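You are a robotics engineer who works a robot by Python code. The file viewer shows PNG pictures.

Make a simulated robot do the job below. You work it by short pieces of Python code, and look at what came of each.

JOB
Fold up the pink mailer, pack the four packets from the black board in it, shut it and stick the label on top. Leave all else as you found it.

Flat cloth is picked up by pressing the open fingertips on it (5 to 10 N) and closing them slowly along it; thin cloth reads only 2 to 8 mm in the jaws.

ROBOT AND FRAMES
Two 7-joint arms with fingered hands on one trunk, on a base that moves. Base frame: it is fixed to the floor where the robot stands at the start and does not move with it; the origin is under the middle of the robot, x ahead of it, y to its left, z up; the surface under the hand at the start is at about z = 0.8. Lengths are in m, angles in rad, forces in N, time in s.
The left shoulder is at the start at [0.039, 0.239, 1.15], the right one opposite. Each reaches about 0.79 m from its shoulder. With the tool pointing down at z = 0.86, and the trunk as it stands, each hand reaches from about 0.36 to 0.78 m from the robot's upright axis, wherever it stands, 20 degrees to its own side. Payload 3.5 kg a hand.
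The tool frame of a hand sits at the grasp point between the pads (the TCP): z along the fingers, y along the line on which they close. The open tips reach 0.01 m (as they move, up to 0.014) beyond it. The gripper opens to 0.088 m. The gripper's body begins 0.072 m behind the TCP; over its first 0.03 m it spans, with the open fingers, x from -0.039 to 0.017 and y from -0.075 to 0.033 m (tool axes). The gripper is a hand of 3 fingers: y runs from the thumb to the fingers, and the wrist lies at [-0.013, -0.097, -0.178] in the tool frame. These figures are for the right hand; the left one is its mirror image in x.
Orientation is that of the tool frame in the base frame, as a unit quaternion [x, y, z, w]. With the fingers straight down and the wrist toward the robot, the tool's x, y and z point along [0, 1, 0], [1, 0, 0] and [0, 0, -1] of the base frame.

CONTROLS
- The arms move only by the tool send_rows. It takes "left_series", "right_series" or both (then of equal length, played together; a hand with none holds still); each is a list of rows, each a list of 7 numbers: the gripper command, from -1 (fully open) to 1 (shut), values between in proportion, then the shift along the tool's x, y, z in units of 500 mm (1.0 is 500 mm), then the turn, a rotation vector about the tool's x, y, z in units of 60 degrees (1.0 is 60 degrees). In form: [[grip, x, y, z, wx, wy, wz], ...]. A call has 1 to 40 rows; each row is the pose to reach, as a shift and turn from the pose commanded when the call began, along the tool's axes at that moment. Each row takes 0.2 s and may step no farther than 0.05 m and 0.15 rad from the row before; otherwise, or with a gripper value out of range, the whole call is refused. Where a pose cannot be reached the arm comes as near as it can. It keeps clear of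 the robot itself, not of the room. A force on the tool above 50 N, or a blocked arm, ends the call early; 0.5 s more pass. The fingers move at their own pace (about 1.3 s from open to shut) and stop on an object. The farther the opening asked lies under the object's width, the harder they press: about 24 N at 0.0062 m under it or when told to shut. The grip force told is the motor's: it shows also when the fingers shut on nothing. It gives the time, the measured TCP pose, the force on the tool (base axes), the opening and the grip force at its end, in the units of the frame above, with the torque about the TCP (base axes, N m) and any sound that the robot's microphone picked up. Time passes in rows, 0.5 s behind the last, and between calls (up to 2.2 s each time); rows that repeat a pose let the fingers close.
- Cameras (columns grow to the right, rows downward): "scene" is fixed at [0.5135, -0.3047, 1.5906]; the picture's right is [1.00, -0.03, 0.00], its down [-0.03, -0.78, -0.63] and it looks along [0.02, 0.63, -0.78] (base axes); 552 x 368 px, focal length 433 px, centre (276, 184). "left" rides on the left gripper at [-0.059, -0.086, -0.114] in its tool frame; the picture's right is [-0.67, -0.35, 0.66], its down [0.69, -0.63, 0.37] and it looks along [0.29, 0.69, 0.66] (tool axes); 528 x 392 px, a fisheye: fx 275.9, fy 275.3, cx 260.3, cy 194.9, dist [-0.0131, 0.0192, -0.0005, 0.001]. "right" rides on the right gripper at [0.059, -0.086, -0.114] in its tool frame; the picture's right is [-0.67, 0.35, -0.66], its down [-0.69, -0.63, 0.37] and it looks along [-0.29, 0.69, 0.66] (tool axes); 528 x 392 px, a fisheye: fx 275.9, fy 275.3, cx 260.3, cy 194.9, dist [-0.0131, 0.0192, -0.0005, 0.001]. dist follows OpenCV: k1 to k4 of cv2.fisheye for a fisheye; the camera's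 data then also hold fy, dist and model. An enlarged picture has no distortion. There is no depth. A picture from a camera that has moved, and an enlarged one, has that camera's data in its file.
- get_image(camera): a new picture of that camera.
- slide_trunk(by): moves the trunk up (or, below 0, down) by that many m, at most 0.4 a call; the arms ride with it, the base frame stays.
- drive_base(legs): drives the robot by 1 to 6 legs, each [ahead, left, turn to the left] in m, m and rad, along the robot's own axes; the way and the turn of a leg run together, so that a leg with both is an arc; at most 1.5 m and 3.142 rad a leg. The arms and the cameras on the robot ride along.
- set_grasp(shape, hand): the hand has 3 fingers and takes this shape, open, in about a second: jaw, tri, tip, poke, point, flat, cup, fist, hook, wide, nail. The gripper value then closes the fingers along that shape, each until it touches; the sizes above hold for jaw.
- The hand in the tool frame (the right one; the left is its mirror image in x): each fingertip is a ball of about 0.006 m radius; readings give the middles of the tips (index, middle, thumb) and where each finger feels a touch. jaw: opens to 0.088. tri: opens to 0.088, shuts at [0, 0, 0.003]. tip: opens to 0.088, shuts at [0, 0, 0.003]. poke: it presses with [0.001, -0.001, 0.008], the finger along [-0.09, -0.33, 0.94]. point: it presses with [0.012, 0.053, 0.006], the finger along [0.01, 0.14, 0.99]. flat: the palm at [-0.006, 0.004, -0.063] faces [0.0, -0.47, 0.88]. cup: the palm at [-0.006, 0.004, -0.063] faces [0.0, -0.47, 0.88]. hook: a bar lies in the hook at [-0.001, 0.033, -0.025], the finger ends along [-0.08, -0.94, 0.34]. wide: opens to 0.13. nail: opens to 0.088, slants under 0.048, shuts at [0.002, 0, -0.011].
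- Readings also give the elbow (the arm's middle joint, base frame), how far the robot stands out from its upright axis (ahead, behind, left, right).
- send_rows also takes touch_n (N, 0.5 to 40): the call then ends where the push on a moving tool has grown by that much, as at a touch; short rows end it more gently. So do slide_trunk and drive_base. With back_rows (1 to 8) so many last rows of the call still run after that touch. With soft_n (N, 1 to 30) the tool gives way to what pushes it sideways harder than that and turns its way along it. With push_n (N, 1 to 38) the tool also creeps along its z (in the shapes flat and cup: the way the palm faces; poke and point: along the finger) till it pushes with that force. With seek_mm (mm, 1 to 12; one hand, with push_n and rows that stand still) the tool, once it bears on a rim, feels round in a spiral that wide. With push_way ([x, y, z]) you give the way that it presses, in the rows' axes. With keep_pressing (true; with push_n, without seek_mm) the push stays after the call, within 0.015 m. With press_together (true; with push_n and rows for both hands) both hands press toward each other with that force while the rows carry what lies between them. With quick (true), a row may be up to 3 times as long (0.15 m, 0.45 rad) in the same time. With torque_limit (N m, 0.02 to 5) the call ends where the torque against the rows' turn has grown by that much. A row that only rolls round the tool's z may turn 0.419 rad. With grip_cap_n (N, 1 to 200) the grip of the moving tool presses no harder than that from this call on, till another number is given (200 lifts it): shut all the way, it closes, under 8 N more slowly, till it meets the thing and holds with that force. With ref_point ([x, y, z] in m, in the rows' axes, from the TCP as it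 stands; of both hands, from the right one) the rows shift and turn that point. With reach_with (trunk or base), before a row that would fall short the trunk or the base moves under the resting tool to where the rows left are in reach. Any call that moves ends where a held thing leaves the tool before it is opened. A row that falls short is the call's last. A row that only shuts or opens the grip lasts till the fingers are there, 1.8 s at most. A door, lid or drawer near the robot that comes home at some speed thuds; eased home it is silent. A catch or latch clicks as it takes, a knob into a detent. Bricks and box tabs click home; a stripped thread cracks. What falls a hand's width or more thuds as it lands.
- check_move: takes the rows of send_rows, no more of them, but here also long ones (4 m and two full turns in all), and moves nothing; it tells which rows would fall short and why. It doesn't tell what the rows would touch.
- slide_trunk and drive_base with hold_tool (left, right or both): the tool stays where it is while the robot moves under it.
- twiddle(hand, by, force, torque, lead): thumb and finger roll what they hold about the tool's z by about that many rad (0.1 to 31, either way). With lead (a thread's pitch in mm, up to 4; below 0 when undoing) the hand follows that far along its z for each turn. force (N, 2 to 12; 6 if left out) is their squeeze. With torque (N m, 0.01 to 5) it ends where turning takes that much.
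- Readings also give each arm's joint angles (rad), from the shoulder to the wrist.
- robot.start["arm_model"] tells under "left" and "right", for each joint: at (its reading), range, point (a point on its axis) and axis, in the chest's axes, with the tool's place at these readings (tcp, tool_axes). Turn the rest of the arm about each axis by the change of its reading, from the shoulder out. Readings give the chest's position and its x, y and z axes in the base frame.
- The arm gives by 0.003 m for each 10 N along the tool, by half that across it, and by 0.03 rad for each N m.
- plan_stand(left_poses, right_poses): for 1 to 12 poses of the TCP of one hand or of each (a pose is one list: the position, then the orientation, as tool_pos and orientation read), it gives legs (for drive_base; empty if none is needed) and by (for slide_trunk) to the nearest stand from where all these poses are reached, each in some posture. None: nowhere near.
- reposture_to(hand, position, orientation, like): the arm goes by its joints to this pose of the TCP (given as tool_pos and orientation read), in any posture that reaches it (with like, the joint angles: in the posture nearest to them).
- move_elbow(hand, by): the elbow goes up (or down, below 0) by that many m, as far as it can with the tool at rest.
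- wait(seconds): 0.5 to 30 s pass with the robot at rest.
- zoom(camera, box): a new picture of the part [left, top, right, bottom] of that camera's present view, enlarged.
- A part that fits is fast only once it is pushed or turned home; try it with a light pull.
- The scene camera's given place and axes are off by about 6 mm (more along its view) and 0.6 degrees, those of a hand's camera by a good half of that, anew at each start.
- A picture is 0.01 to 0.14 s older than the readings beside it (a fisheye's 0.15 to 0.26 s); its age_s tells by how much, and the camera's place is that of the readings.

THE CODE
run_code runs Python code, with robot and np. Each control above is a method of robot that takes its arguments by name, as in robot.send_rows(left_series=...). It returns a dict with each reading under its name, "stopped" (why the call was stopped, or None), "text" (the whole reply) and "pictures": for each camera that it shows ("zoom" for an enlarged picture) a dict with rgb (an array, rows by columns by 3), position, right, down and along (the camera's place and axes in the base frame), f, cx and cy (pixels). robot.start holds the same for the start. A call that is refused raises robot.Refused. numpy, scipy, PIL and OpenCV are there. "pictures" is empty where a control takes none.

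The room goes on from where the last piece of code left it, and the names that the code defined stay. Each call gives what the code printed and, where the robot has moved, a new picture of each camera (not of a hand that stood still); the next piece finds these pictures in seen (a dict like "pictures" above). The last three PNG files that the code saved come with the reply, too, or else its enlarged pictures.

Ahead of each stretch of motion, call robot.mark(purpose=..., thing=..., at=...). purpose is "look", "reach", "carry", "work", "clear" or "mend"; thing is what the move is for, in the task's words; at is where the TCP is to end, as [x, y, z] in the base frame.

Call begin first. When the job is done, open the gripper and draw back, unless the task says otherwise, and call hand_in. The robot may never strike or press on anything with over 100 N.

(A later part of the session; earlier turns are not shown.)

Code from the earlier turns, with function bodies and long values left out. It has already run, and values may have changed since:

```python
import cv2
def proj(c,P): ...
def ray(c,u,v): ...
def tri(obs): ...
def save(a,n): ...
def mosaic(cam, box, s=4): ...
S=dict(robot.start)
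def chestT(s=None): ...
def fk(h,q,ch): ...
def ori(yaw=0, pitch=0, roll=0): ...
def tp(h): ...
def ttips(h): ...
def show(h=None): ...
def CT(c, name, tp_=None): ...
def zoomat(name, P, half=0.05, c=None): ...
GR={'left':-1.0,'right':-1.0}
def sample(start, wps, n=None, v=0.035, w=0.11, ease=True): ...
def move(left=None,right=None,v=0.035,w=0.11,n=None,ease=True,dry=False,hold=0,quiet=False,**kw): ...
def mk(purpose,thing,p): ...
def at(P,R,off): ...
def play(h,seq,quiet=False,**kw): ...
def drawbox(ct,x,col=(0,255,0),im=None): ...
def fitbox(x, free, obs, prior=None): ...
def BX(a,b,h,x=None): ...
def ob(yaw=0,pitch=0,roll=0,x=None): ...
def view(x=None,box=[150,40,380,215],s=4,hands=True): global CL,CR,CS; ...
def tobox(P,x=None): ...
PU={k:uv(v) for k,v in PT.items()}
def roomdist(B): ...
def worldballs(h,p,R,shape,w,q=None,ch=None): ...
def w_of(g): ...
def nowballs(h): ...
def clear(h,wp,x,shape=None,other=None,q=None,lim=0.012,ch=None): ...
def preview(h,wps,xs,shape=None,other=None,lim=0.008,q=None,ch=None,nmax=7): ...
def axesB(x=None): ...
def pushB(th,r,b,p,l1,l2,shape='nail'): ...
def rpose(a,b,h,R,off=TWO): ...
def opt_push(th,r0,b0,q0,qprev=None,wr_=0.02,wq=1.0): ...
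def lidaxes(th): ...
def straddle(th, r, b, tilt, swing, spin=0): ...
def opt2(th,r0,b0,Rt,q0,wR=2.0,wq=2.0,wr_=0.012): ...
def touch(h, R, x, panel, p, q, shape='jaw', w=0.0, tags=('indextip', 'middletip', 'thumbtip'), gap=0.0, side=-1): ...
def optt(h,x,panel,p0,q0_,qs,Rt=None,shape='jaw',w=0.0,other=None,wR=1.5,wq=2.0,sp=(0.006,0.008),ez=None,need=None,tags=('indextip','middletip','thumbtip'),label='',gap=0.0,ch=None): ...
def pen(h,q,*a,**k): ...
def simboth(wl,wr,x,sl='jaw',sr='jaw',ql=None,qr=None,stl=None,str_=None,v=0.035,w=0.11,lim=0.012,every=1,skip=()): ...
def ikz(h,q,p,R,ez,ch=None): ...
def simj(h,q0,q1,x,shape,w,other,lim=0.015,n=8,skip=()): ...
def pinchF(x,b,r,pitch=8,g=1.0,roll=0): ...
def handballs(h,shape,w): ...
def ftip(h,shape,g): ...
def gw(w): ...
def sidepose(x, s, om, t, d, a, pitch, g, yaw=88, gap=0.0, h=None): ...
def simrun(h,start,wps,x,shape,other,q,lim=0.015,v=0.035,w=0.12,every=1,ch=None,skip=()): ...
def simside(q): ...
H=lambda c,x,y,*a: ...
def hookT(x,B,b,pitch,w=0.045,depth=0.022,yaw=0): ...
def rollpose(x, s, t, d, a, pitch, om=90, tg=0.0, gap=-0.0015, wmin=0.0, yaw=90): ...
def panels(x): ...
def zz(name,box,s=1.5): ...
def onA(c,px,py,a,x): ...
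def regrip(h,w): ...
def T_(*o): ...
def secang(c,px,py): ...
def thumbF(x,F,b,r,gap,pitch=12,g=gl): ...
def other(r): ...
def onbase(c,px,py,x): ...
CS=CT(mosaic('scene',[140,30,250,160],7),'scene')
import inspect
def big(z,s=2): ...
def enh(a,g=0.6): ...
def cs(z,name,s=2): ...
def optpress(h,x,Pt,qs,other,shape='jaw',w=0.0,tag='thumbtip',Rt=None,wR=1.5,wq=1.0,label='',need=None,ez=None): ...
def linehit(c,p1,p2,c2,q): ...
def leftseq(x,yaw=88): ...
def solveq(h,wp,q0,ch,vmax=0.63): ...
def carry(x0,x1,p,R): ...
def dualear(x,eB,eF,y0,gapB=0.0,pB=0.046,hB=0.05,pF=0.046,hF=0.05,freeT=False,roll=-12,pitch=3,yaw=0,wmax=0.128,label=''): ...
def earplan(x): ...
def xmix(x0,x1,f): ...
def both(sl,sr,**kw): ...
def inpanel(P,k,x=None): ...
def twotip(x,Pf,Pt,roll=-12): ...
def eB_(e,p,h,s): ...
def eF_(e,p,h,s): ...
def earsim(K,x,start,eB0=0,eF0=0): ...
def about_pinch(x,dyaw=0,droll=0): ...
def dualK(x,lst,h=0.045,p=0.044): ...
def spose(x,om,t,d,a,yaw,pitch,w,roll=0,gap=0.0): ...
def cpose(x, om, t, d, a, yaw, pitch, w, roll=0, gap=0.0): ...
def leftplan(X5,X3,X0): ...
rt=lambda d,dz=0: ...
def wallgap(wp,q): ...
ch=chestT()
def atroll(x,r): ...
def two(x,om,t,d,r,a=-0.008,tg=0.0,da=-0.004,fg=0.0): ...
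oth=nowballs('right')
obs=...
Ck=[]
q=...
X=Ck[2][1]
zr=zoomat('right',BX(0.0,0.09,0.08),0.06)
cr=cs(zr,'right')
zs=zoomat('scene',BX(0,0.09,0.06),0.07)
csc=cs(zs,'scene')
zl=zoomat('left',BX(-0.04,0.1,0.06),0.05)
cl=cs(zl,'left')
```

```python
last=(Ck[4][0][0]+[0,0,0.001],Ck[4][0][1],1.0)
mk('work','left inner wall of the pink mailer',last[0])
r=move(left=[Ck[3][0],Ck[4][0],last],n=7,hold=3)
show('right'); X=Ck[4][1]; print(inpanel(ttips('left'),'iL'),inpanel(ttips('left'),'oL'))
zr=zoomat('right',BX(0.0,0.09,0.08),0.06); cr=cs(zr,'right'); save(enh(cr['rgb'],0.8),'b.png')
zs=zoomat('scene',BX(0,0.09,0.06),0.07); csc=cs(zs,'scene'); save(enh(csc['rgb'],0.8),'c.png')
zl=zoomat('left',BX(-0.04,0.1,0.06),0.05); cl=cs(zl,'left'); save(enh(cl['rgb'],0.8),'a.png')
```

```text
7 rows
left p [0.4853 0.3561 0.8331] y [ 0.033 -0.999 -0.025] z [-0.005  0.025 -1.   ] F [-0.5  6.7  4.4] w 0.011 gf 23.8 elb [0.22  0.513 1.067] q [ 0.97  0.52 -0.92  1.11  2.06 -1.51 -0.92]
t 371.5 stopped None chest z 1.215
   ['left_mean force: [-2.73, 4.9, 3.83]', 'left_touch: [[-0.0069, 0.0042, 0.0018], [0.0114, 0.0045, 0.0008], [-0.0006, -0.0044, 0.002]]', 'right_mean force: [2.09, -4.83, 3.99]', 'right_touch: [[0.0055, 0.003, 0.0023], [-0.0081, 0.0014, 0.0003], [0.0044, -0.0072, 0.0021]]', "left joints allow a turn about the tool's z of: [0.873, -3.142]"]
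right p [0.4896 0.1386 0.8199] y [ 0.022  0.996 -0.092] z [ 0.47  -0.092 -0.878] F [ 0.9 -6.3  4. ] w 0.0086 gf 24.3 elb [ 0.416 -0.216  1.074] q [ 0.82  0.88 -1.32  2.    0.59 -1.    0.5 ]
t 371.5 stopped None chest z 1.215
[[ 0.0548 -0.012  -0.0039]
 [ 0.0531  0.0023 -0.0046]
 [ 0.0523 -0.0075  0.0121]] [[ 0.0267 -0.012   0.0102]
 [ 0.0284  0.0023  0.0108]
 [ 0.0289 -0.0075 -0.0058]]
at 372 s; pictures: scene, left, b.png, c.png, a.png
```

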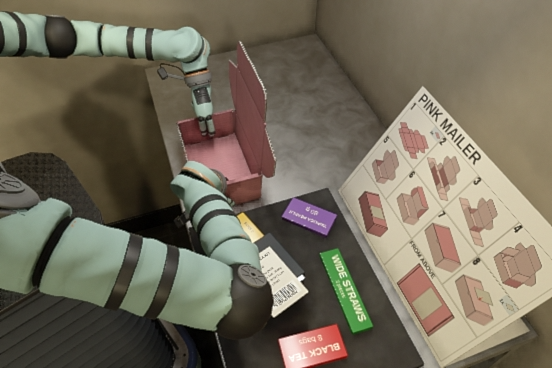

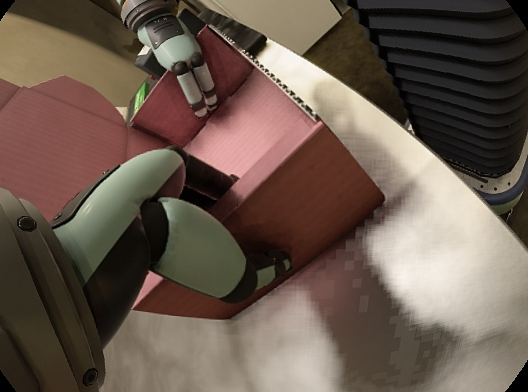

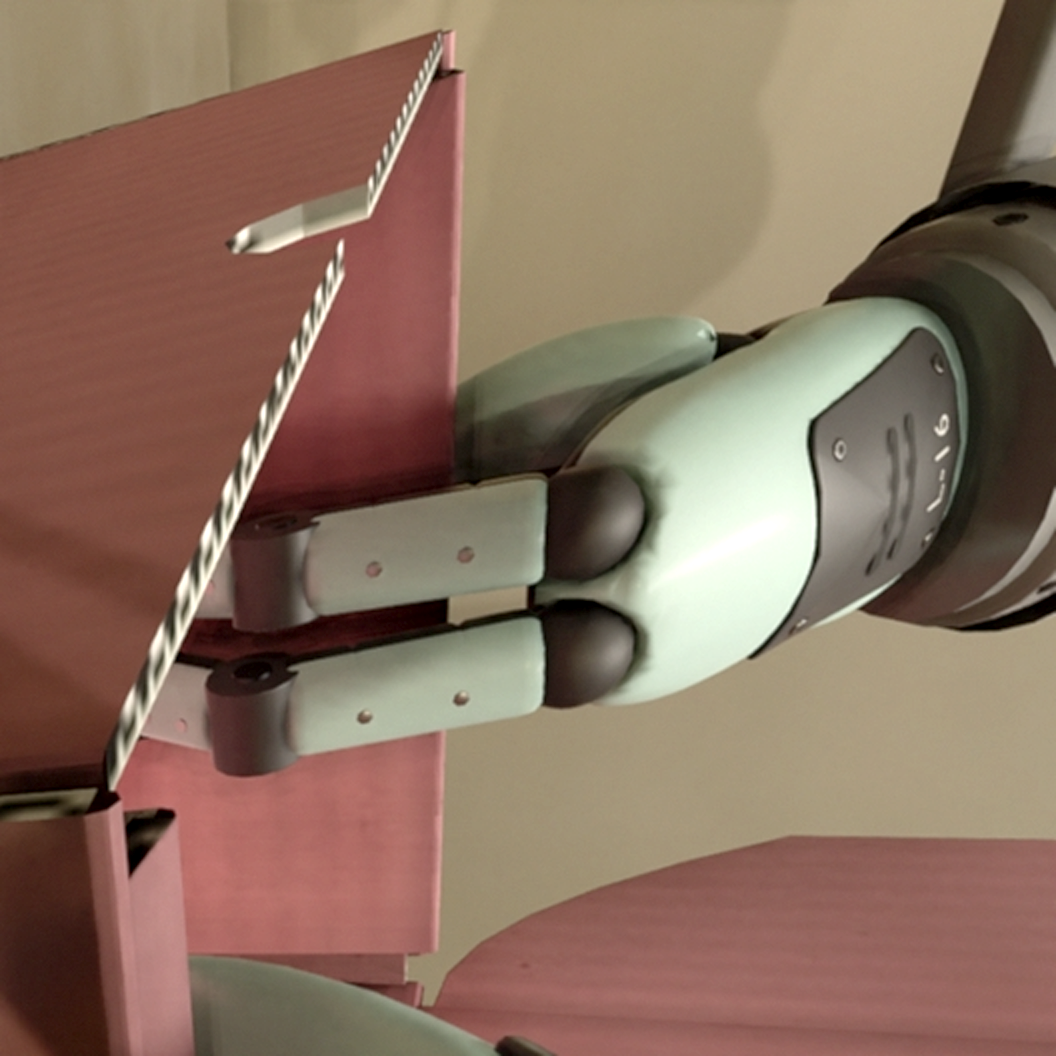

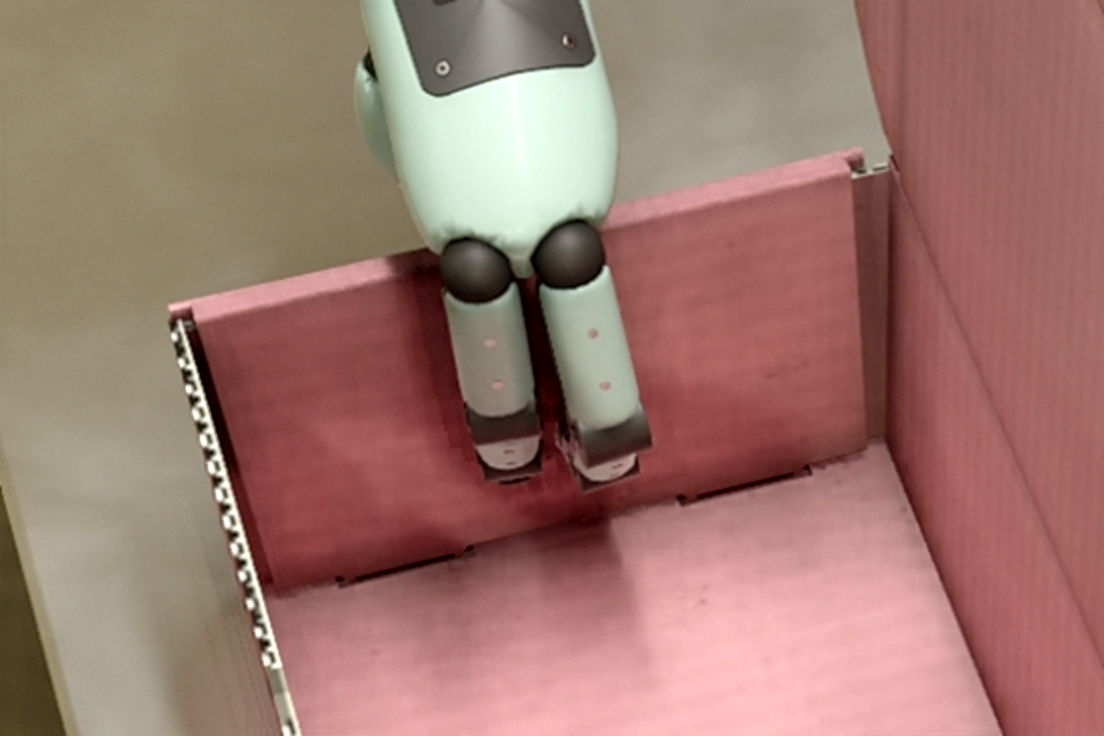

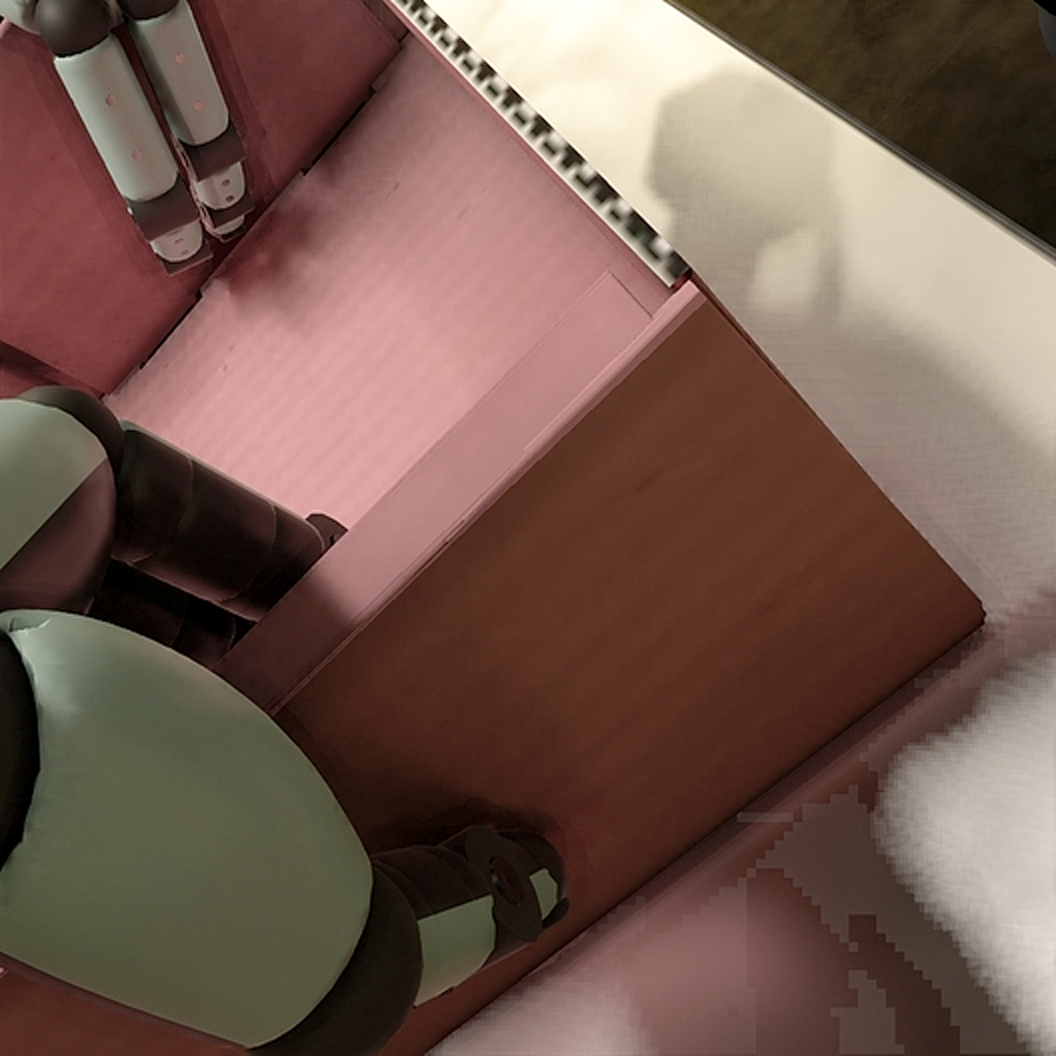

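```python
def nowballs(h): return worldballs(h,*tp(h),S[h+'_shape'] if S[h+'_shape'] in('nail','wide') else 'jaw',w_of(GR[h]),np.array(S[h+'_joint angles']))
X.update(v=0.2445,u=0.4895,yaw=-1.6,t1L=66,tL=180,F=90.5,B=84)
oth=worldballs('left',*tp('left'),'wide',0.0075,np.array(S['left_joint angles']))
Rp=ob(26,20,4); ixo=np.array([0.0035,-0.003,0.001])
Pp=BX(-0.048,0.1055,0.0845+0.006); hov=(at(Pp+[0,0,0.014],Rp,ixo),Rp,1.0)
pR,RR=tp('right'); r1=(pR+[0,0.001,0.004],RR,gw(0.028)); r2=(pR+[-0.008,0.002,0.092],RR,gw(0.03)); r3=(BX(-0.045,0.0,0.135),ob(50,12,-8),gw(0.015)); r4=(hov[0]+[0,-0.012,0.018],Rp,1.0)
q=simrun('right',(pR,RR,gw(0.01)),[r1,r2,r3,r4,hov],X,'wide',oth,np.array(S['right_joint angles']),lim=0.02,v=0.035)
print(clear('right',(hov[0]-[0,0,0.018],Rp,1.0),X,'wide',oth,q,0.025)[2][:14])
```

```text
0.0 [ 0.9  0.9 -1.3  2.   0.6 -1.   0.5] [ 0.42 -0.22  1.08] [(-1, 'thumb', 'oR'), (0, 'thumb', 'sR'), (3, 'thumbtip', 'oR'), (7, 'thumb', 'eFR')]
0.0 [ 0.9  0.9 -1.3  2.1  0.7 -1.1  0.5] [ 0.43 -0.22  1.1 ] [(3, 'thumbtip', 'oR'), (4, 'thumb', 'oR'), (6, 'thumb', 'sR'), (7, 'thumbtip', 'sR')]
0.0 [ 1.   1.  -1.3  2.2  0.8 -1.2  0.6] [ 0.44 -0.22  1.12] [(18, 'thumbtip', 'sR'), (20, 'thumbtip', 'oR')]
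0.0 [ 1.   0.9 -1.2  2.2  0.8 -1.3  0.7] [ 0.44 -0.21  1.12] []
0.0 [ 0.9  0.9 -1.2  2.2  0.8 -1.3  0.8] [ 0.44 -0.2   1.1 ] []
0.0 [ 0.9  0.8 -1.2  2.2  0.8 -1.4  1. ] [ 0.44 -0.19  1.09] []
0.0 [ 0.9  0.7 -1.1  2.2  0.8 -1.5  1.1] [ 0.43 -0.17  1.07] []
0.0 [ 0.9  0.7 -1.1  2.2  0.8 -1.6  1.2] [ 0.43 -0.15  1.06] []
0.0 [ 0.9  0.6 -1.1  2.1  0.7 -1.7  1.4] [ 0.42 -0.14  1.05] []
0.0 [ 0.8  0.5 -1.1  2.1  0.7 -1.7  1.5] [ 0.41 -0.12  1.03] []
0.0 [ 0.8  0.4 -1.1  2.   0.6 -1.8  1.6] [ 0.4  -0.09  1.02] []
0.0 [ 0.8  0.3 -1.1  2.   0.5 -1.8  1.7] [ 0.39 -0.07  1.01] []
0.0 [ 0.8  0.2 -1.1  1.9  0.4 -1.8  1.8] [ 0.37 -0.04  1.  ] []
0.0 [ 0.8  0.1 -1.1  1.7  0.4 -1.8  1.9] [ 0.36 -0.02  1.  ] [(19, 'middletip', 'other_palm')]
0.0 [ 0.8  0.1 -1.1  1.7  0.3 -1.8  1.9] [ 0.36 -0.01  1.  ] [(10, 'middle', 'other_palm'), (11, 'middletip', 'other_palm'), (12, 'thumbtip', 'sL'), (13, 'index', 'other_palm')]
[(-2, 'indextip', 'sL'), (-2, 'thumbtip', 'iL'), (1, 'indextip', 'iL'), (1, 'thumbtip', 'sL'), (3, 'indextip', 'oL'), (3, 'middletip', 'iL'), (5, 'middletip', 'sL'), (6, 'index', 'sL'), (7, 'middle', 'other_palm'), (7, 'thumb', 'iL'), (7, 'thumbtip', 'eFL'), (7, 'thumbtip', 'oL'), (8, 'thumb', 'sL'), (9, 'index', 'iL')]
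at 372 s; pictures: none, as the robot has not moved
```

```python
qR=np.array(S['right_joint angles'])
for yw,pt,rl in ((40,20,-5),(55,22,-12),(70,25,-18),(85,28,-22)):
    Rp=ob(yw,pt,rl); Pp=BX(-0.052,0.1055,0.081+0.006); wp=(at(Pp,Rp,ixo),Rp,1.0)
    q,e,o=clear('right',wp,X,'wide',oth,qR,0.03); T3=np.array([ixo,[-0.011,0.003,0.002],[0,0.004,0.002]])
    print(yw,round(e,4),np.round(q,1),np.round(fk('right',q,ch)[2][3],2),[k for k in o if k[2].startswith('other') or k[2] in('F','lid','dL')][:4]); print('    ',np.round((T3-ixo)@Rp.T*1000))
# where the left tips sat when shut on nothing, in its tool frame
Xo=dict(u=0.4892,v=0.4505,yaw=-13.2); Ro=np.c_[np.cross([0.72,-0.596,0.357],[0.227,-0.283,-0.932]),[0.72,-0.596,0.357],[0.227,-0.283,-0.932]]
print([np.round(Ro.T@(BX(*t,x=Xo)-[0.4967,0.3346,0.9104]),4) for t in ((0.0296,-0.115,0.1063),(0.0403,-0.1023,0.105),(0.0364,-0.1101,0.1085))])
```

```text
40 0.0 [ 0.7  0.1 -1.   1.7  0.2 -1.6  1.4] [ 0.33 -0.03  0.97] [(9, 'middle', 'other_palm'), (12, 'thumbtip', 'F'), (13, 'thumb', 'F'), (14, 'middletip', 'other_palm')]
     [[ 0.  0.  0.]
 [14. -8.  2.]
 [ 8.  2.  2.]]
55 0.0 [ 0.7  0.2 -1.1  1.7  0.2 -1.3  1.1] [ 0.36 -0.05  0.98] [(11, 'middle', 'other_palm'), (13, 'thumbtip', 'F'), (14, 'middletip', 'other_palm'), (14, 'thumb', 'F')]
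     [[ 0.  0.  0.]
 [15. -4.  4.]
 [ 7.  4.  2.]]
70 0.0 [ 0.8  0.3 -1.1  1.8  0.2 -1.   0.9] [ 0.38 -0.07  1.  ] [(15, 'middle', 'other_palm'), (15, 'thumb', 'F'), (15, 'thumbtip', 'F'), (16, 'middletip', 'other_palm')]
     [[ 0.  0.  0.]
 [15.  1.  6.]
 [ 5.  5.  3.]]
85 0.0001 [ 0.8  0.4 -1.2  1.7  0.3 -0.6  0.5] [ 0.4  -0.1   1.02] [(15, 'indextip', 'F'), (16, 'thumbtip', 'F'), (17, 'thumb', 'F'), (18, 'middle', 'other_palm')]
     [[ 0.  0.  0.]
 [13.  4.  7.]
 [ 3.  6.  4.]]
[array([-0.0053, -0.0022,  0.0005]), array([0.011 , 0.001 , 0.0019]), array([ 0.002 ,  0.0022, -0.0007])]
at 372 s; pictures: none, as the robot has not moved
```

```python
ixo=np.array([0.0053,-0.0022,0.0005]); Rp=ob(70,25,-18)
Pp=BX(-0.051,0.1055,0.0845+0.006); hov=(at(Pp+[0,0,0.012],Rp,ixo),Rp,1.0)
r1=(pR+[0,-0.001,0.004],RR,gw(0.03)); r2=(pR+[-0.006,0.0,0.092],RR,gw(0.03)); r3=(BX(-0.04,-0.01,0.128),ob(78,12,-23),gw(0.012)); r4=(hov[0]+[-0.004,-0.02,0.015],Rp,1.0)
seq=sample((pR,RR,gw(0.02)),[r1],2)+sample(r1,[r2,r3,r4,hov],v=0.032)
q=qR.copy()
for wp in seq[2::2]:
    q,e,o=clear('right',wp,X,'wide',oth,q,0.014); print(np.round(q,1),np.round(fk('right',q,ch)[2][3],2),o[:3])
mk('reach','left inner wall of the pink mailer',hov[0])
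r=play('right',seq); show('left'); print(tobox(ttips('right')))
zr=zoomat('right',BX(-0.05,0.107,0.085),0.03); cr=cs(zr,'right'); save(enh(cr['rgb'],0.8),'b.png')
zs=zoomat('scene',BX(0,0.09,0.06),0.07); csc=cs(zs,'scene'); save(enh(csc['rgb'],0.8),'c.png')
zl=zoomat('left',BX(-0.05,0.107,0.085),0.03); cl=cs(zl,'left'); save(enh(cl['rgb'],0.8),'a.png')
```

```text
[ 0.9  0.9 -1.3  2.   0.6 -1.   0.5] [ 0.42 -0.22  1.09] [(2, 'thumb', 'oR'), (3, 'thumb', 'sR'), (6, 'thumbtip', 'oR')]
[ 1.   1.  -1.3  2.2  0.8 -1.2  0.6] [ 0.44 -0.22  1.12] []
[ 0.9  0.9 -1.2  2.2  0.7 -1.2  0.7] [ 0.44 -0.19  1.1 ] []
[ 0.9  0.7 -1.2  2.1  0.6 -1.3  0.9] [ 0.43 -0.15  1.06] []
[ 0.9  0.5 -1.2  2.   0.4 -1.2  0.9] [ 0.41 -0.11  1.03] []
[ 0.9  0.4 -1.2  1.8  0.3 -1.1  1. ] [ 0.4  -0.07  1.02] [(12, 'middletip', 'other_palm'), (12, 'thumbtip', 'sL'), (13, 'middle', 'other_palm')]
right p [0.4447 0.3535 0.9078] y [0.209 0.889 0.408] z [ 0.429  0.291 -0.855] F [ 0.4 -0.5 -0.2] w 0.0001 gf 23.0 elb [ 0.398 -0.075  1.019] q [ 0.86  0.36 -1.18  1.8   0.24 -1.08  0.97]
t 374.6 stopped None chest z 1.2147
   touch None []
left p [0.4852 0.3544 0.8341] y [ 0.031 -0.999 -0.023] z [-0.007  0.023 -1.   ] F [ 1.1 -0.6  2.7] w 0.0115 gf 23.8 elb [0.22  0.513 1.064] q [ 0.97  0.52 -0.92  1.12  2.06 -1.51 -0.91]
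t 374.6 stopped None chest z 1.2147
[[-0.0496  0.1127  0.1019]
 [-0.0388  0.1077  0.1062]
 [-0.0483  0.1048  0.1013]]
at 375 s; pictures: scene, right, b.png, c.png, a.png
```

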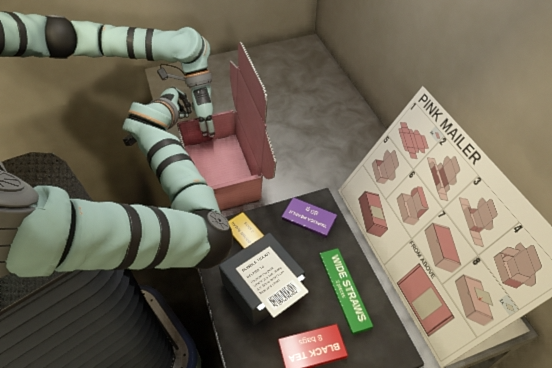

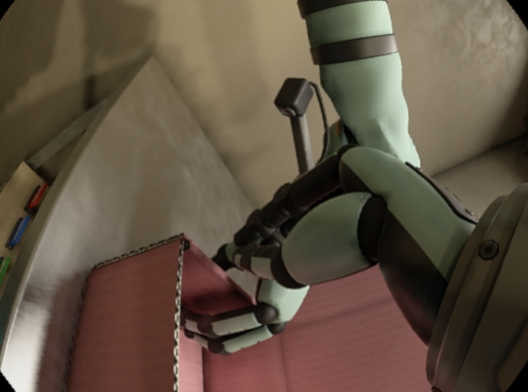

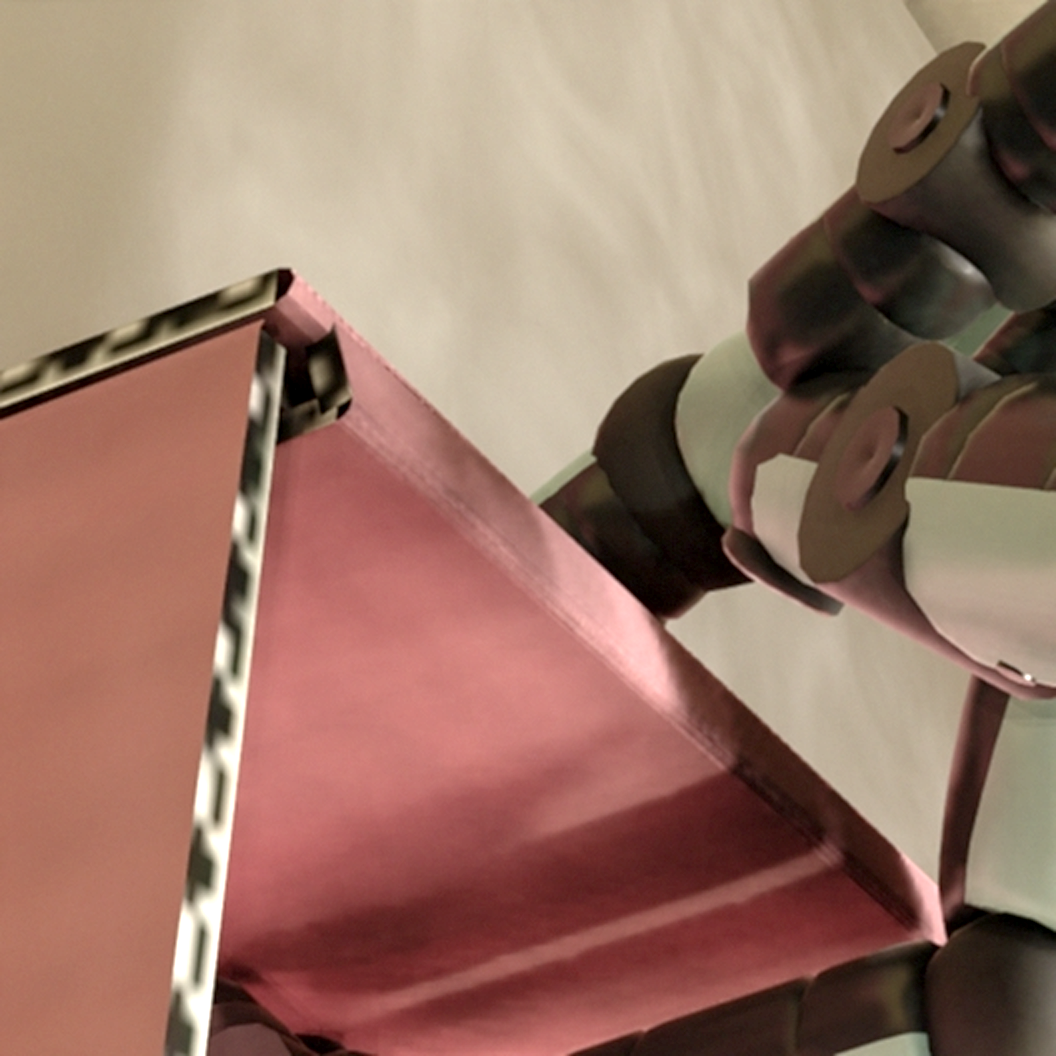

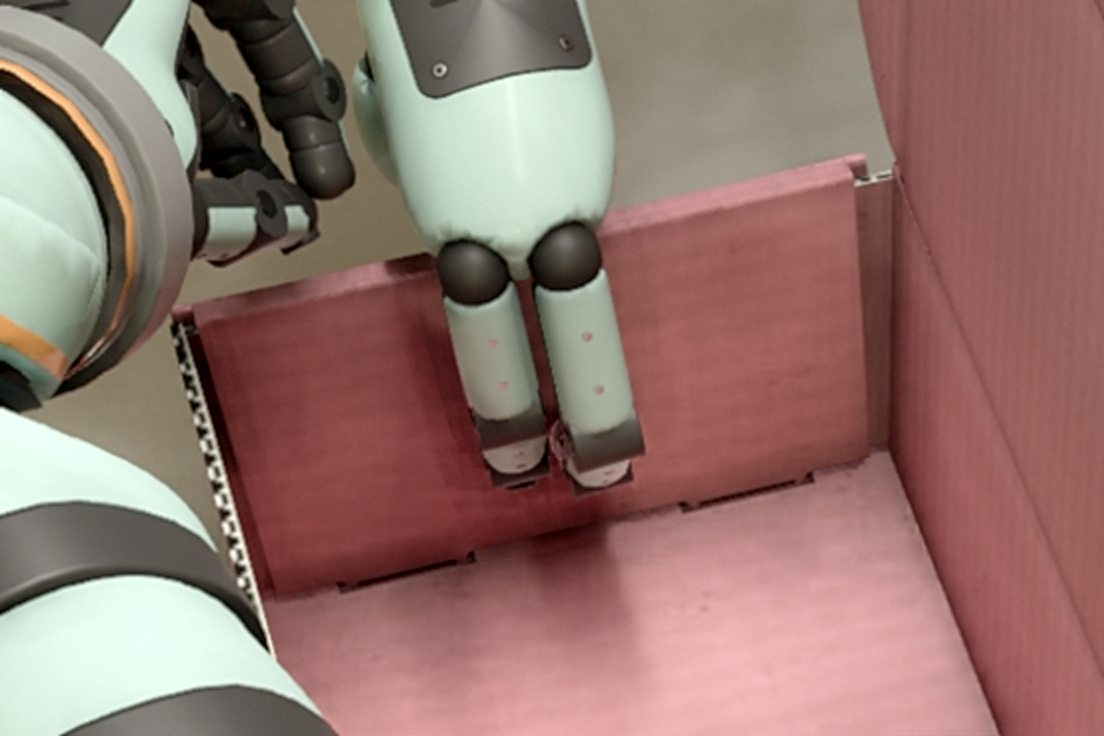

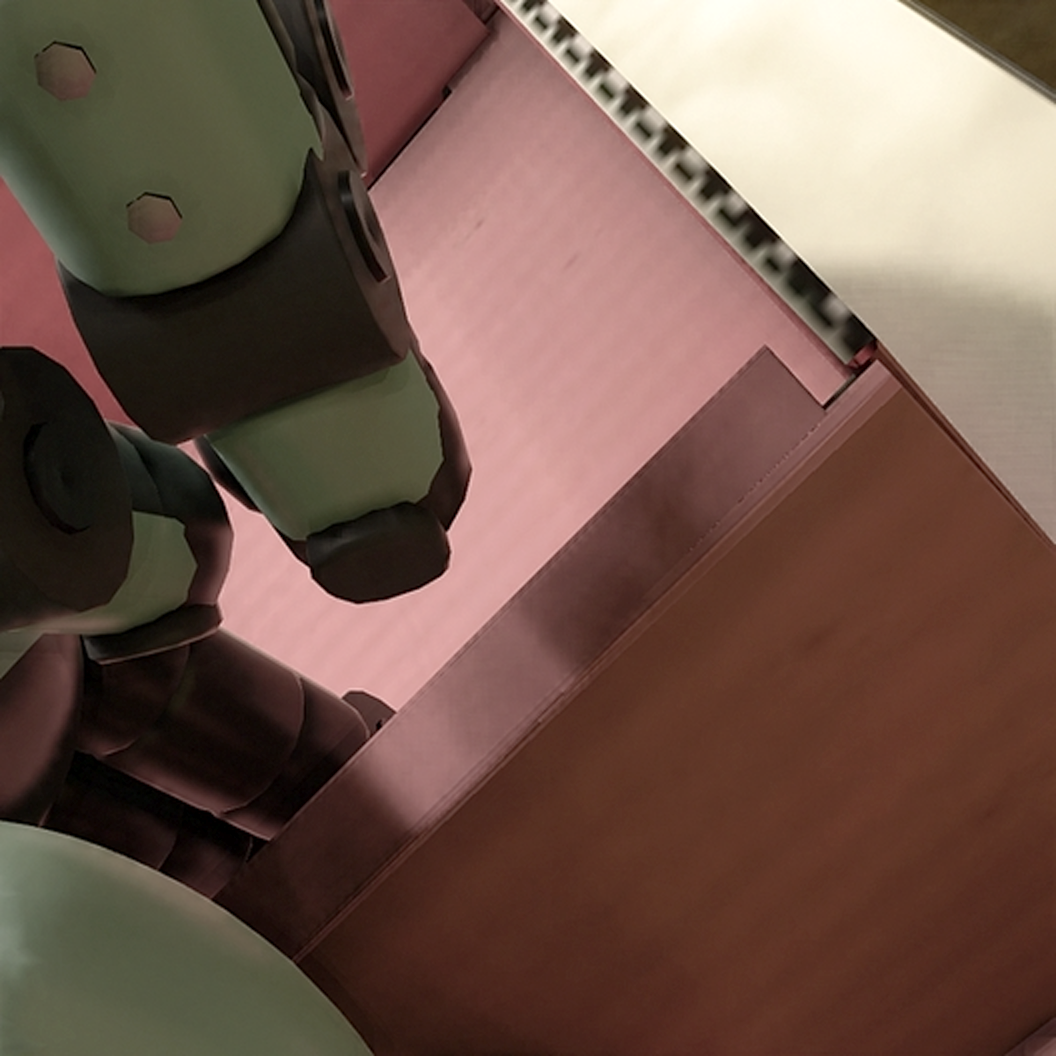

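```python
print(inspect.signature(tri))
def tri2(*obs):
    A=np.zeros((3,3));b=np.zeros(3)
    for c,x,y in obs:
        d=ray(c,x,y); d=d/np.linalg.norm(d); M=np.eye(3)-np.outer(d,d); A+=M; b+=M@c['position']
    P=np.linalg.solve(A,b); return P,[round(np.linalg.norm(np.cross(ray(c,x,y),P-c['position']))*1000,1) for c,x,y in obs]
for nm,o in (('ridge',((cr,349,402),(cl,766,346))),('outer',((cr,290,270),(cl,880,362))),('index',((cr,805,335),(cl,375,490)))):
    P,e=tri2(*o); print(nm,tobox(P),e)
print([proj(cr,p) for p in ttips('right')],[proj(cl,p) for p in ttips('right')])
```

```text
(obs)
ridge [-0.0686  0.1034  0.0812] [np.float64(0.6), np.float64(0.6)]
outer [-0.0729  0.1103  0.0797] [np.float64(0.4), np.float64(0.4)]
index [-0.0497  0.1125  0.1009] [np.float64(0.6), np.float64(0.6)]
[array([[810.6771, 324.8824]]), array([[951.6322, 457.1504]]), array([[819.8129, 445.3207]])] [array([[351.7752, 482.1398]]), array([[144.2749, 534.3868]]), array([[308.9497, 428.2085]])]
at 375 s; pictures: none, as the robot has not moved
```

```python
At,Bt=panels(X)['base'][1:3]
p,R=tp('right'); way=-np.array([0,0,1.])-0.08*Bt; way/=np.linalg.norm(way)
tgt=p-0.0072*Bt-[0,0,0.011]
mk('work','left inner wall of the pink mailer',tgt-[0,0,0.005])
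r=play('right',[(p-0.006*Bt-[0,0,0.004],R,1.0),(tgt,R,1.0)],quiet=True)
p,R=tp('right'); r=play('right',[(p,R,1.0)]*10,push_n=24,push_way=list(R.T@way)); print(other(r)); show('left')
print(tobox(ttips('right')))
zs=zoomat('scene',BX(0,0.09,0.06),0.07); csc=cs(zs,'scene'); save(enh(csc['rgb'],0.8),'c.png')
zr=zoomat('right',BX(-0.05,0.107,0.085),0.03); cr=cs(zr,'right'); save(enh(cr['rgb'],0.8),'b.png')
```

```text
right p [0.443  0.3438 0.8906] y [0.207 0.885 0.417] z [ 0.428  0.301 -0.852] F [-0.5 -3.4 23.3] w 0.0001 gf 5.0 elb [ 0.392 -0.087  1.007] q [ 0.81  0.38 -1.19  1.79  0.17 -1.02  0.97]
t 377.8 stopped None chest z 1.2147
   touch [[0.0071, 0.0063, 0.0082], None, None] ['heard: click, click']
['heard: click, click']
left p [0.4842 0.3535 0.8335] y [ 0.031 -0.999 -0.027] z [-0.004  0.027 -1.   ] F [0.8 3.3 1.4] w 0.0119 gf 24.4 elb [0.22  0.51  1.066] q [ 0.97  0.52 -0.92  1.1   2.07 -1.51 -0.92]
t 377.8 stopped None chest z 1.2147
[[-0.0518  0.1044  0.0845]
 [-0.0397  0.0978  0.0884]
 [-0.0479  0.0958  0.0855]]
at 378 s; pictures: scene, right, c.png, b.png
```

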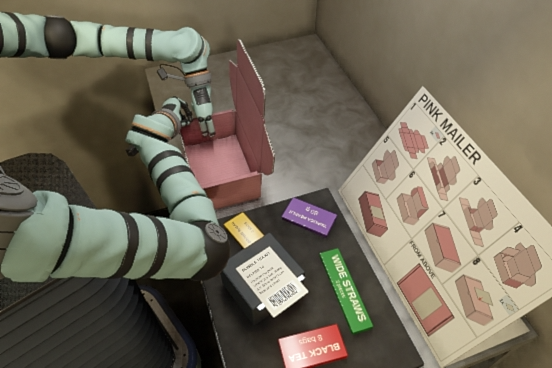

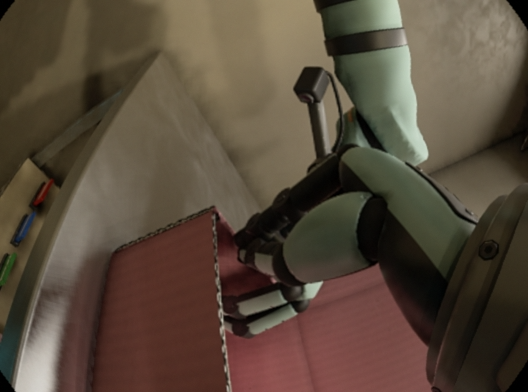

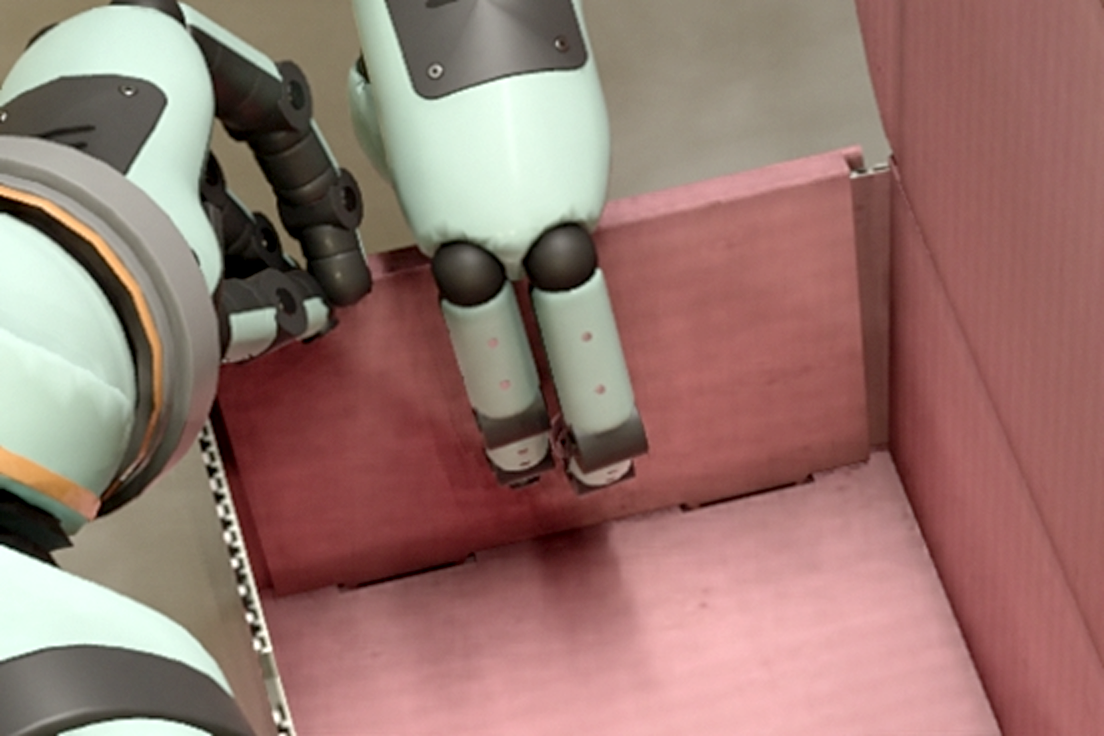

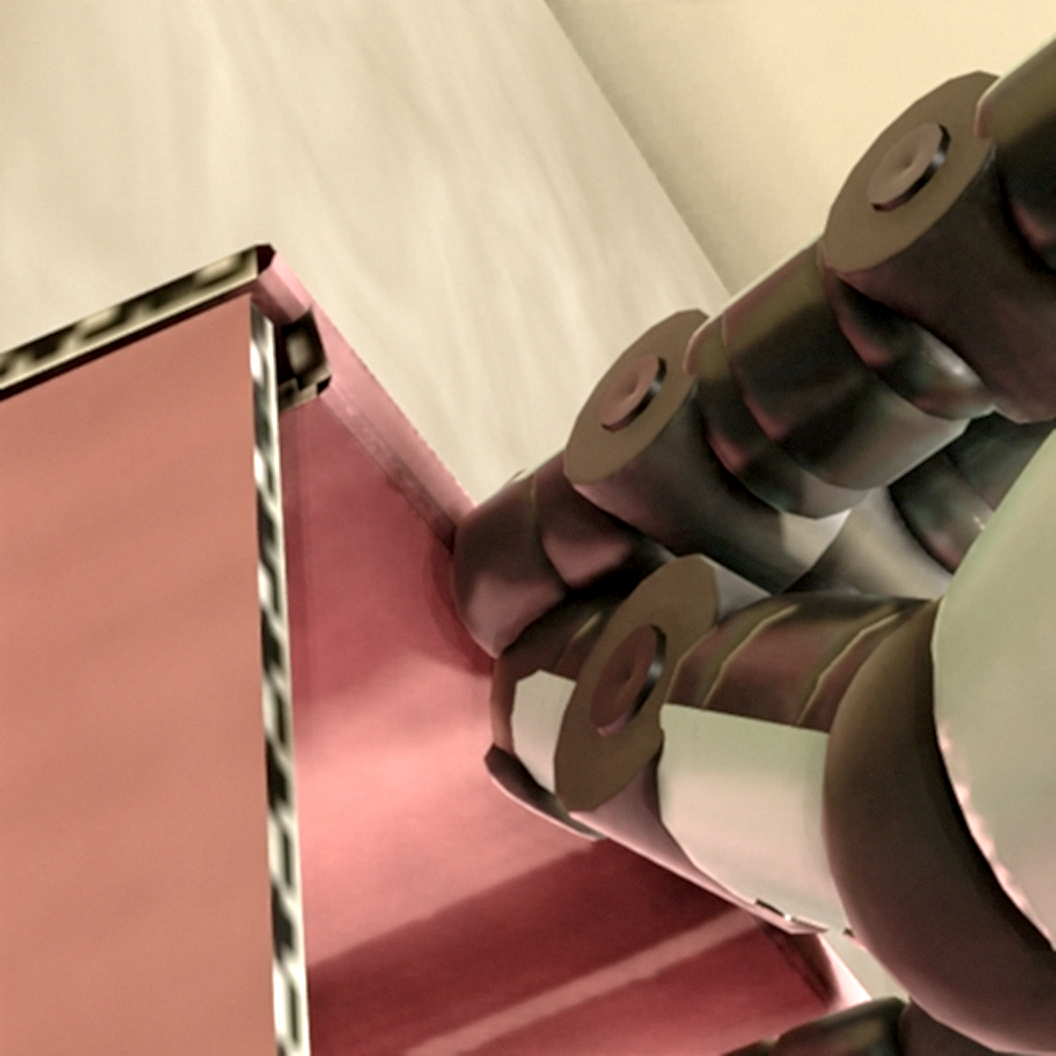

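```python
CB=CT(mosaic('scene',[205,180,400,368],5),'scene'); img=CB['rgb'].copy()
print({k:np.round(v,3).tolist() for k,v in PU.items()})
for k,P in PU.items():
    q=proj(CB,np.array(P).reshape(-1,3))
    for p_ in q: cv2.circle(img,(int(p_[0]),int(p_[1])),3,(0,255,0),-1)
save(img,'a.png')
```

```text
{'b_Lin_back': [0.606, 0.684, 0.806], 'b_Lout_back': [0.612, 0.602, 0.806], 'b_Rin_back': [0.6, 0.139, 0.807], 'b_Rin_front': [0.474, 0.142, 0.806], 'b_Rout_back': [0.608, 0.22, 0.807], 'b_Rout_front': [0.468, 0.222, 0.806], 'b_baseLB': [0.612, 0.522, 0.807], 'b_baseLF': [0.47, 0.523, 0.807], 'b_baseRB': [0.609, 0.301, 0.806], 'b_baseRF': [0.468, 0.302, 0.807], 'b_earRB_tip': [0.667, 0.238, 0.806], 'b_frontL': [0.396, 0.523, 0.806], 'b_frontR': [0.393, 0.304, 0.806], 'b_notchL': [0.394, 0.424, 0.807], 'b_notchR': [0.394, 0.402, 0.807], 'grn1': [0.619, -0.063, 0.829], 'grn2': [0.657, -0.066, 0.829], 'grn3': [0.648, -0.233, 0.828], 'grn4': [0.609, -0.23, 0.83], 'lab1': [0.444, -0.07, 0.889], 'lab2': [0.478, -0.18, 0.89], 'lab3': [0.55, -0.158, 0.892], 'lab4': [0.516, -0.049, 0.892], 'pur1': [0.62, 0.086, 0.828], 'pur2': [0.691, 0.01, 0.829], 'pur3': [0.648, -0.028, 0.83], 'pur4': [0.577, 0.048, 0.829], 'red1': [0.588, -0.208, 0.828], 'red2': [0.582, -0.264, 0.828], 'red3': [0.481, -0.196, 0.825], 'yel1': [0.502, 0.087, 0.827], 'yel2': [0.528, 0.012, 0.828], 'yel3': [0.482, -0.003, 0.825], 'yel4': [0.456, 0.072, 0.827]}
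at 378 s; pictures: a.png
```

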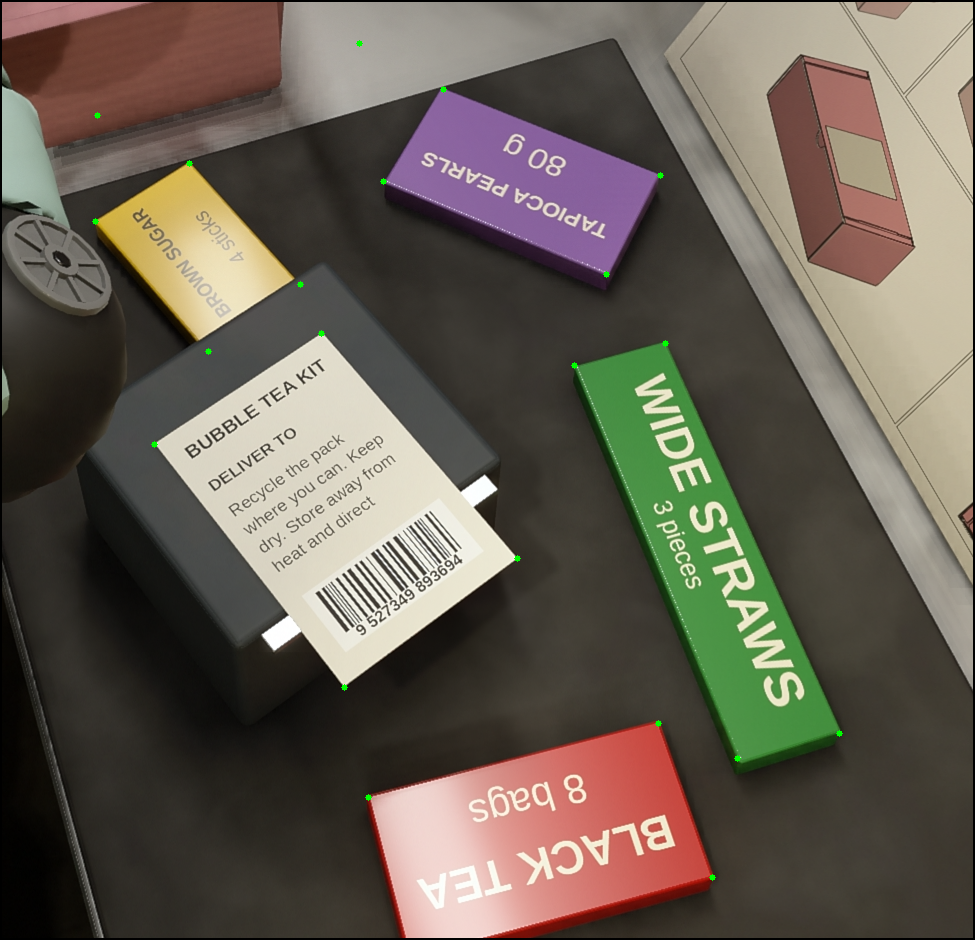

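```python
X.update(v=0.2435,u=0.489,yaw=-1.5,t1L=78,t1R=76,B=84,lid=1,F=90.5,z=0.8032,roll=0,pitch=0,eFR=90)
def rect(ks):
    P=np.array([PU[k] for k in ks])[:,:2]; return P
PK={}
for nm,ks in (('grn',['grn1','grn2','grn3','grn4']),('pur',['pur1','pur2','pur3','pur4']),('yel',['yel1','yel2','yel3','yel4'])):
    P=rect(ks); e1=(P[1]-P[0]+P[2]-P[3])/2; e2=(P[3]-P[0]+P[2]-P[1])/2
    L,Wd=(e1,e2) if np.linalg.norm(e1)>np.linalg.norm(e2) else (e2,e1); ang=np.degrees(np.arctan2(L[1],L[0]))+90; ang=(ang+60)%180-60
    PK[nm]=dict(c=P.mean(0),L=np.linalg.norm(L),W=np.linalg.norm(Wd),yaw=ang)
P=rect(['red1','red2','red3']); L=P[0]-P[2]; PK['red']=dict(c=(P[1]+P[2])/2,L=np.linalg.norm(L),W=np.linalg.norm(P[0]-P[1]),yaw=np.degrees(np.arctan2(L[1],L[0]))+90)
qR=np.array(S['right_joint angles']); ch=chestT()
for nm,k in PK.items():
    R=ori(k['yaw'],0,0); wp=(np.r_[k['c'],0.8225],R,gw(k['W']+0.018)); q,e,o=clear('right',wp,X,'wide',None,qR,0.03)
    print(nm,np.round(k['c'],4),round(k['L'],3),round(k['W'],3),round(k['yaw'],1),round(e,4),np.round(q,1),np.round(fk('right',q,ch)[2][3],2),[c for c in o if c[2] not in(nm,'board','table')][:5])
for yw,pos,Wd,h in ((90,(0,0.04),0.057,0.011),(90,(0,-0.035),0.057,0.011),(90,(0,-0.045),0.057,0.011),(0,(0.0,0.04),0.057,0.011),(0,(-0.015,0.0),0.057,0.011),(0,(0.03,0),0.039,0.011),(0,(0.027,0),0.039,0.027),(0,(-0.022,0),0.049,0.027)):
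    wp=(BX(pos[0],pos[1],h),ob(yw,0,0),gw(Wd+0.008)); q,e,o=clear('right',wp,X,'wide',None,qR,0.02)
    print(yw,pos,round(e,4),np.round(q,1),np.round(fk('right',q,ch)[2][3],2),[c for c in o if c[2] not in('base','table')][:5])
```

```text
grn [ 0.6331 -0.1481] 0.167 0.039 -3.3 0.0 [ 0.3  1.2 -0.6  1.7  0.8 -1.1  1.4] [ 0.33 -0.33  1.09] [(18, 'flange', 'disp'), (19, 'flange', 'label'), (27, 'thumb', 'disp'), (27, 'thumbtip', 'disp'), (28, 'palm', 'disp')]
pur [0.6341 0.0292] 0.104 0.057 42.8 0.0 [ 0.9  1.1 -1.2  1.6  1.1 -0.7  0.7] [ 0.42 -0.26  1.12] []
yel [0.4919 0.0422] 0.08 0.049 18.8 0.0001 [ 0.3  0.8 -0.7  2.1  0.6 -1.5  1.4] [ 0.3  -0.27  1.  ] [(30, 'flange', 'disp')]
red [ 0.5315 -0.2301] 0.108 0.056 83.8 0.0001 [ 1.3  1.5 -2.4  1.4  0.   0.8  0.5] [ 0.39 -0.32  1.25] [(16, 'index', 'label'), (17, 'indextip', 'label'), (22, 'middle', 'label'), (23, 'middletip', 'label')]
90 (0, 0.04) 0.0 [ 1.3  0.5 -1.7  1.4  1.5 -0.5  0.1] [ 0.46 -0.06  1.14] [(18, 'index', 'iL'), (18, 'middle', 'iL'), (20, 'indextip', 'iL'), (20, 'middletip', 'iL')]
90 (0, -0.035) 0.0 [ 1.3  0.7 -1.7  1.6  1.4 -0.4  0.2] [ 0.47 -0.12  1.15] [(13, 'flange', 'sR'), (15, 'flange', 'iR'), (19, 'flange', 'oR')]
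90 (0, -0.045) 0.0 [ 1.3  0.8 -1.7  1.6  1.4 -0.4  0.2] [ 0.47 -0.13  1.16] [(13, 'flange', 'sR'), (15, 'thumb', 'iR'), (15, 'thumbtip', 'iR'), (16, 'flange', 'iR'), (17, 'flange', 'oR')]
0 (0.0, 0.04) 0.0 [ 0.5 -0.2 -0.6  1.3  0.1 -1.8  1.7] [0.27 0.02 0.96] [(19, 'flange', 'F')]
0 (-0.015, 0.0) 0.0 [ 0.4 -0.1 -0.6  1.6  0.1 -1.9  1.7] [ 0.25 -0.02  0.94] [(10, 'thumb', 'F'), (10, 'thumbtip', 'F')]
0 (0.03, 0) 0.0 [ 0.5 -0.1 -0.6  1.4  0.2 -1.8  1.6] [ 0.29 -0.02  0.95] [(3, 'index', 'B'), (3, 'middle', 'B'), (5, 'indextip', 'B'), (5, 'middletip', 'B'), (14, 'index', 'lid')]
0 (0.027, 0) 0.0 [ 0.5 -0.1 -0.6  1.5  0.2 -1.9  1.6] [ 0.28 -0.01  0.95] [(7, 'index', 'B'), (7, 'middle', 'B'), (9, 'indextip', 'B'), (9, 'middletip', 'B'), (14, 'index', 'lid')]
0 (-0.022, 0) 0.0 [ 0.4 -0.1 -0.6  1.6  0.2 -2.   1.7] [ 0.24 -0.01  0.94] [(5, 'thumb', 'F'), (6, 'thumbtip', 'F')]
at 378 s; pictures: none, as the robot has not moved
```

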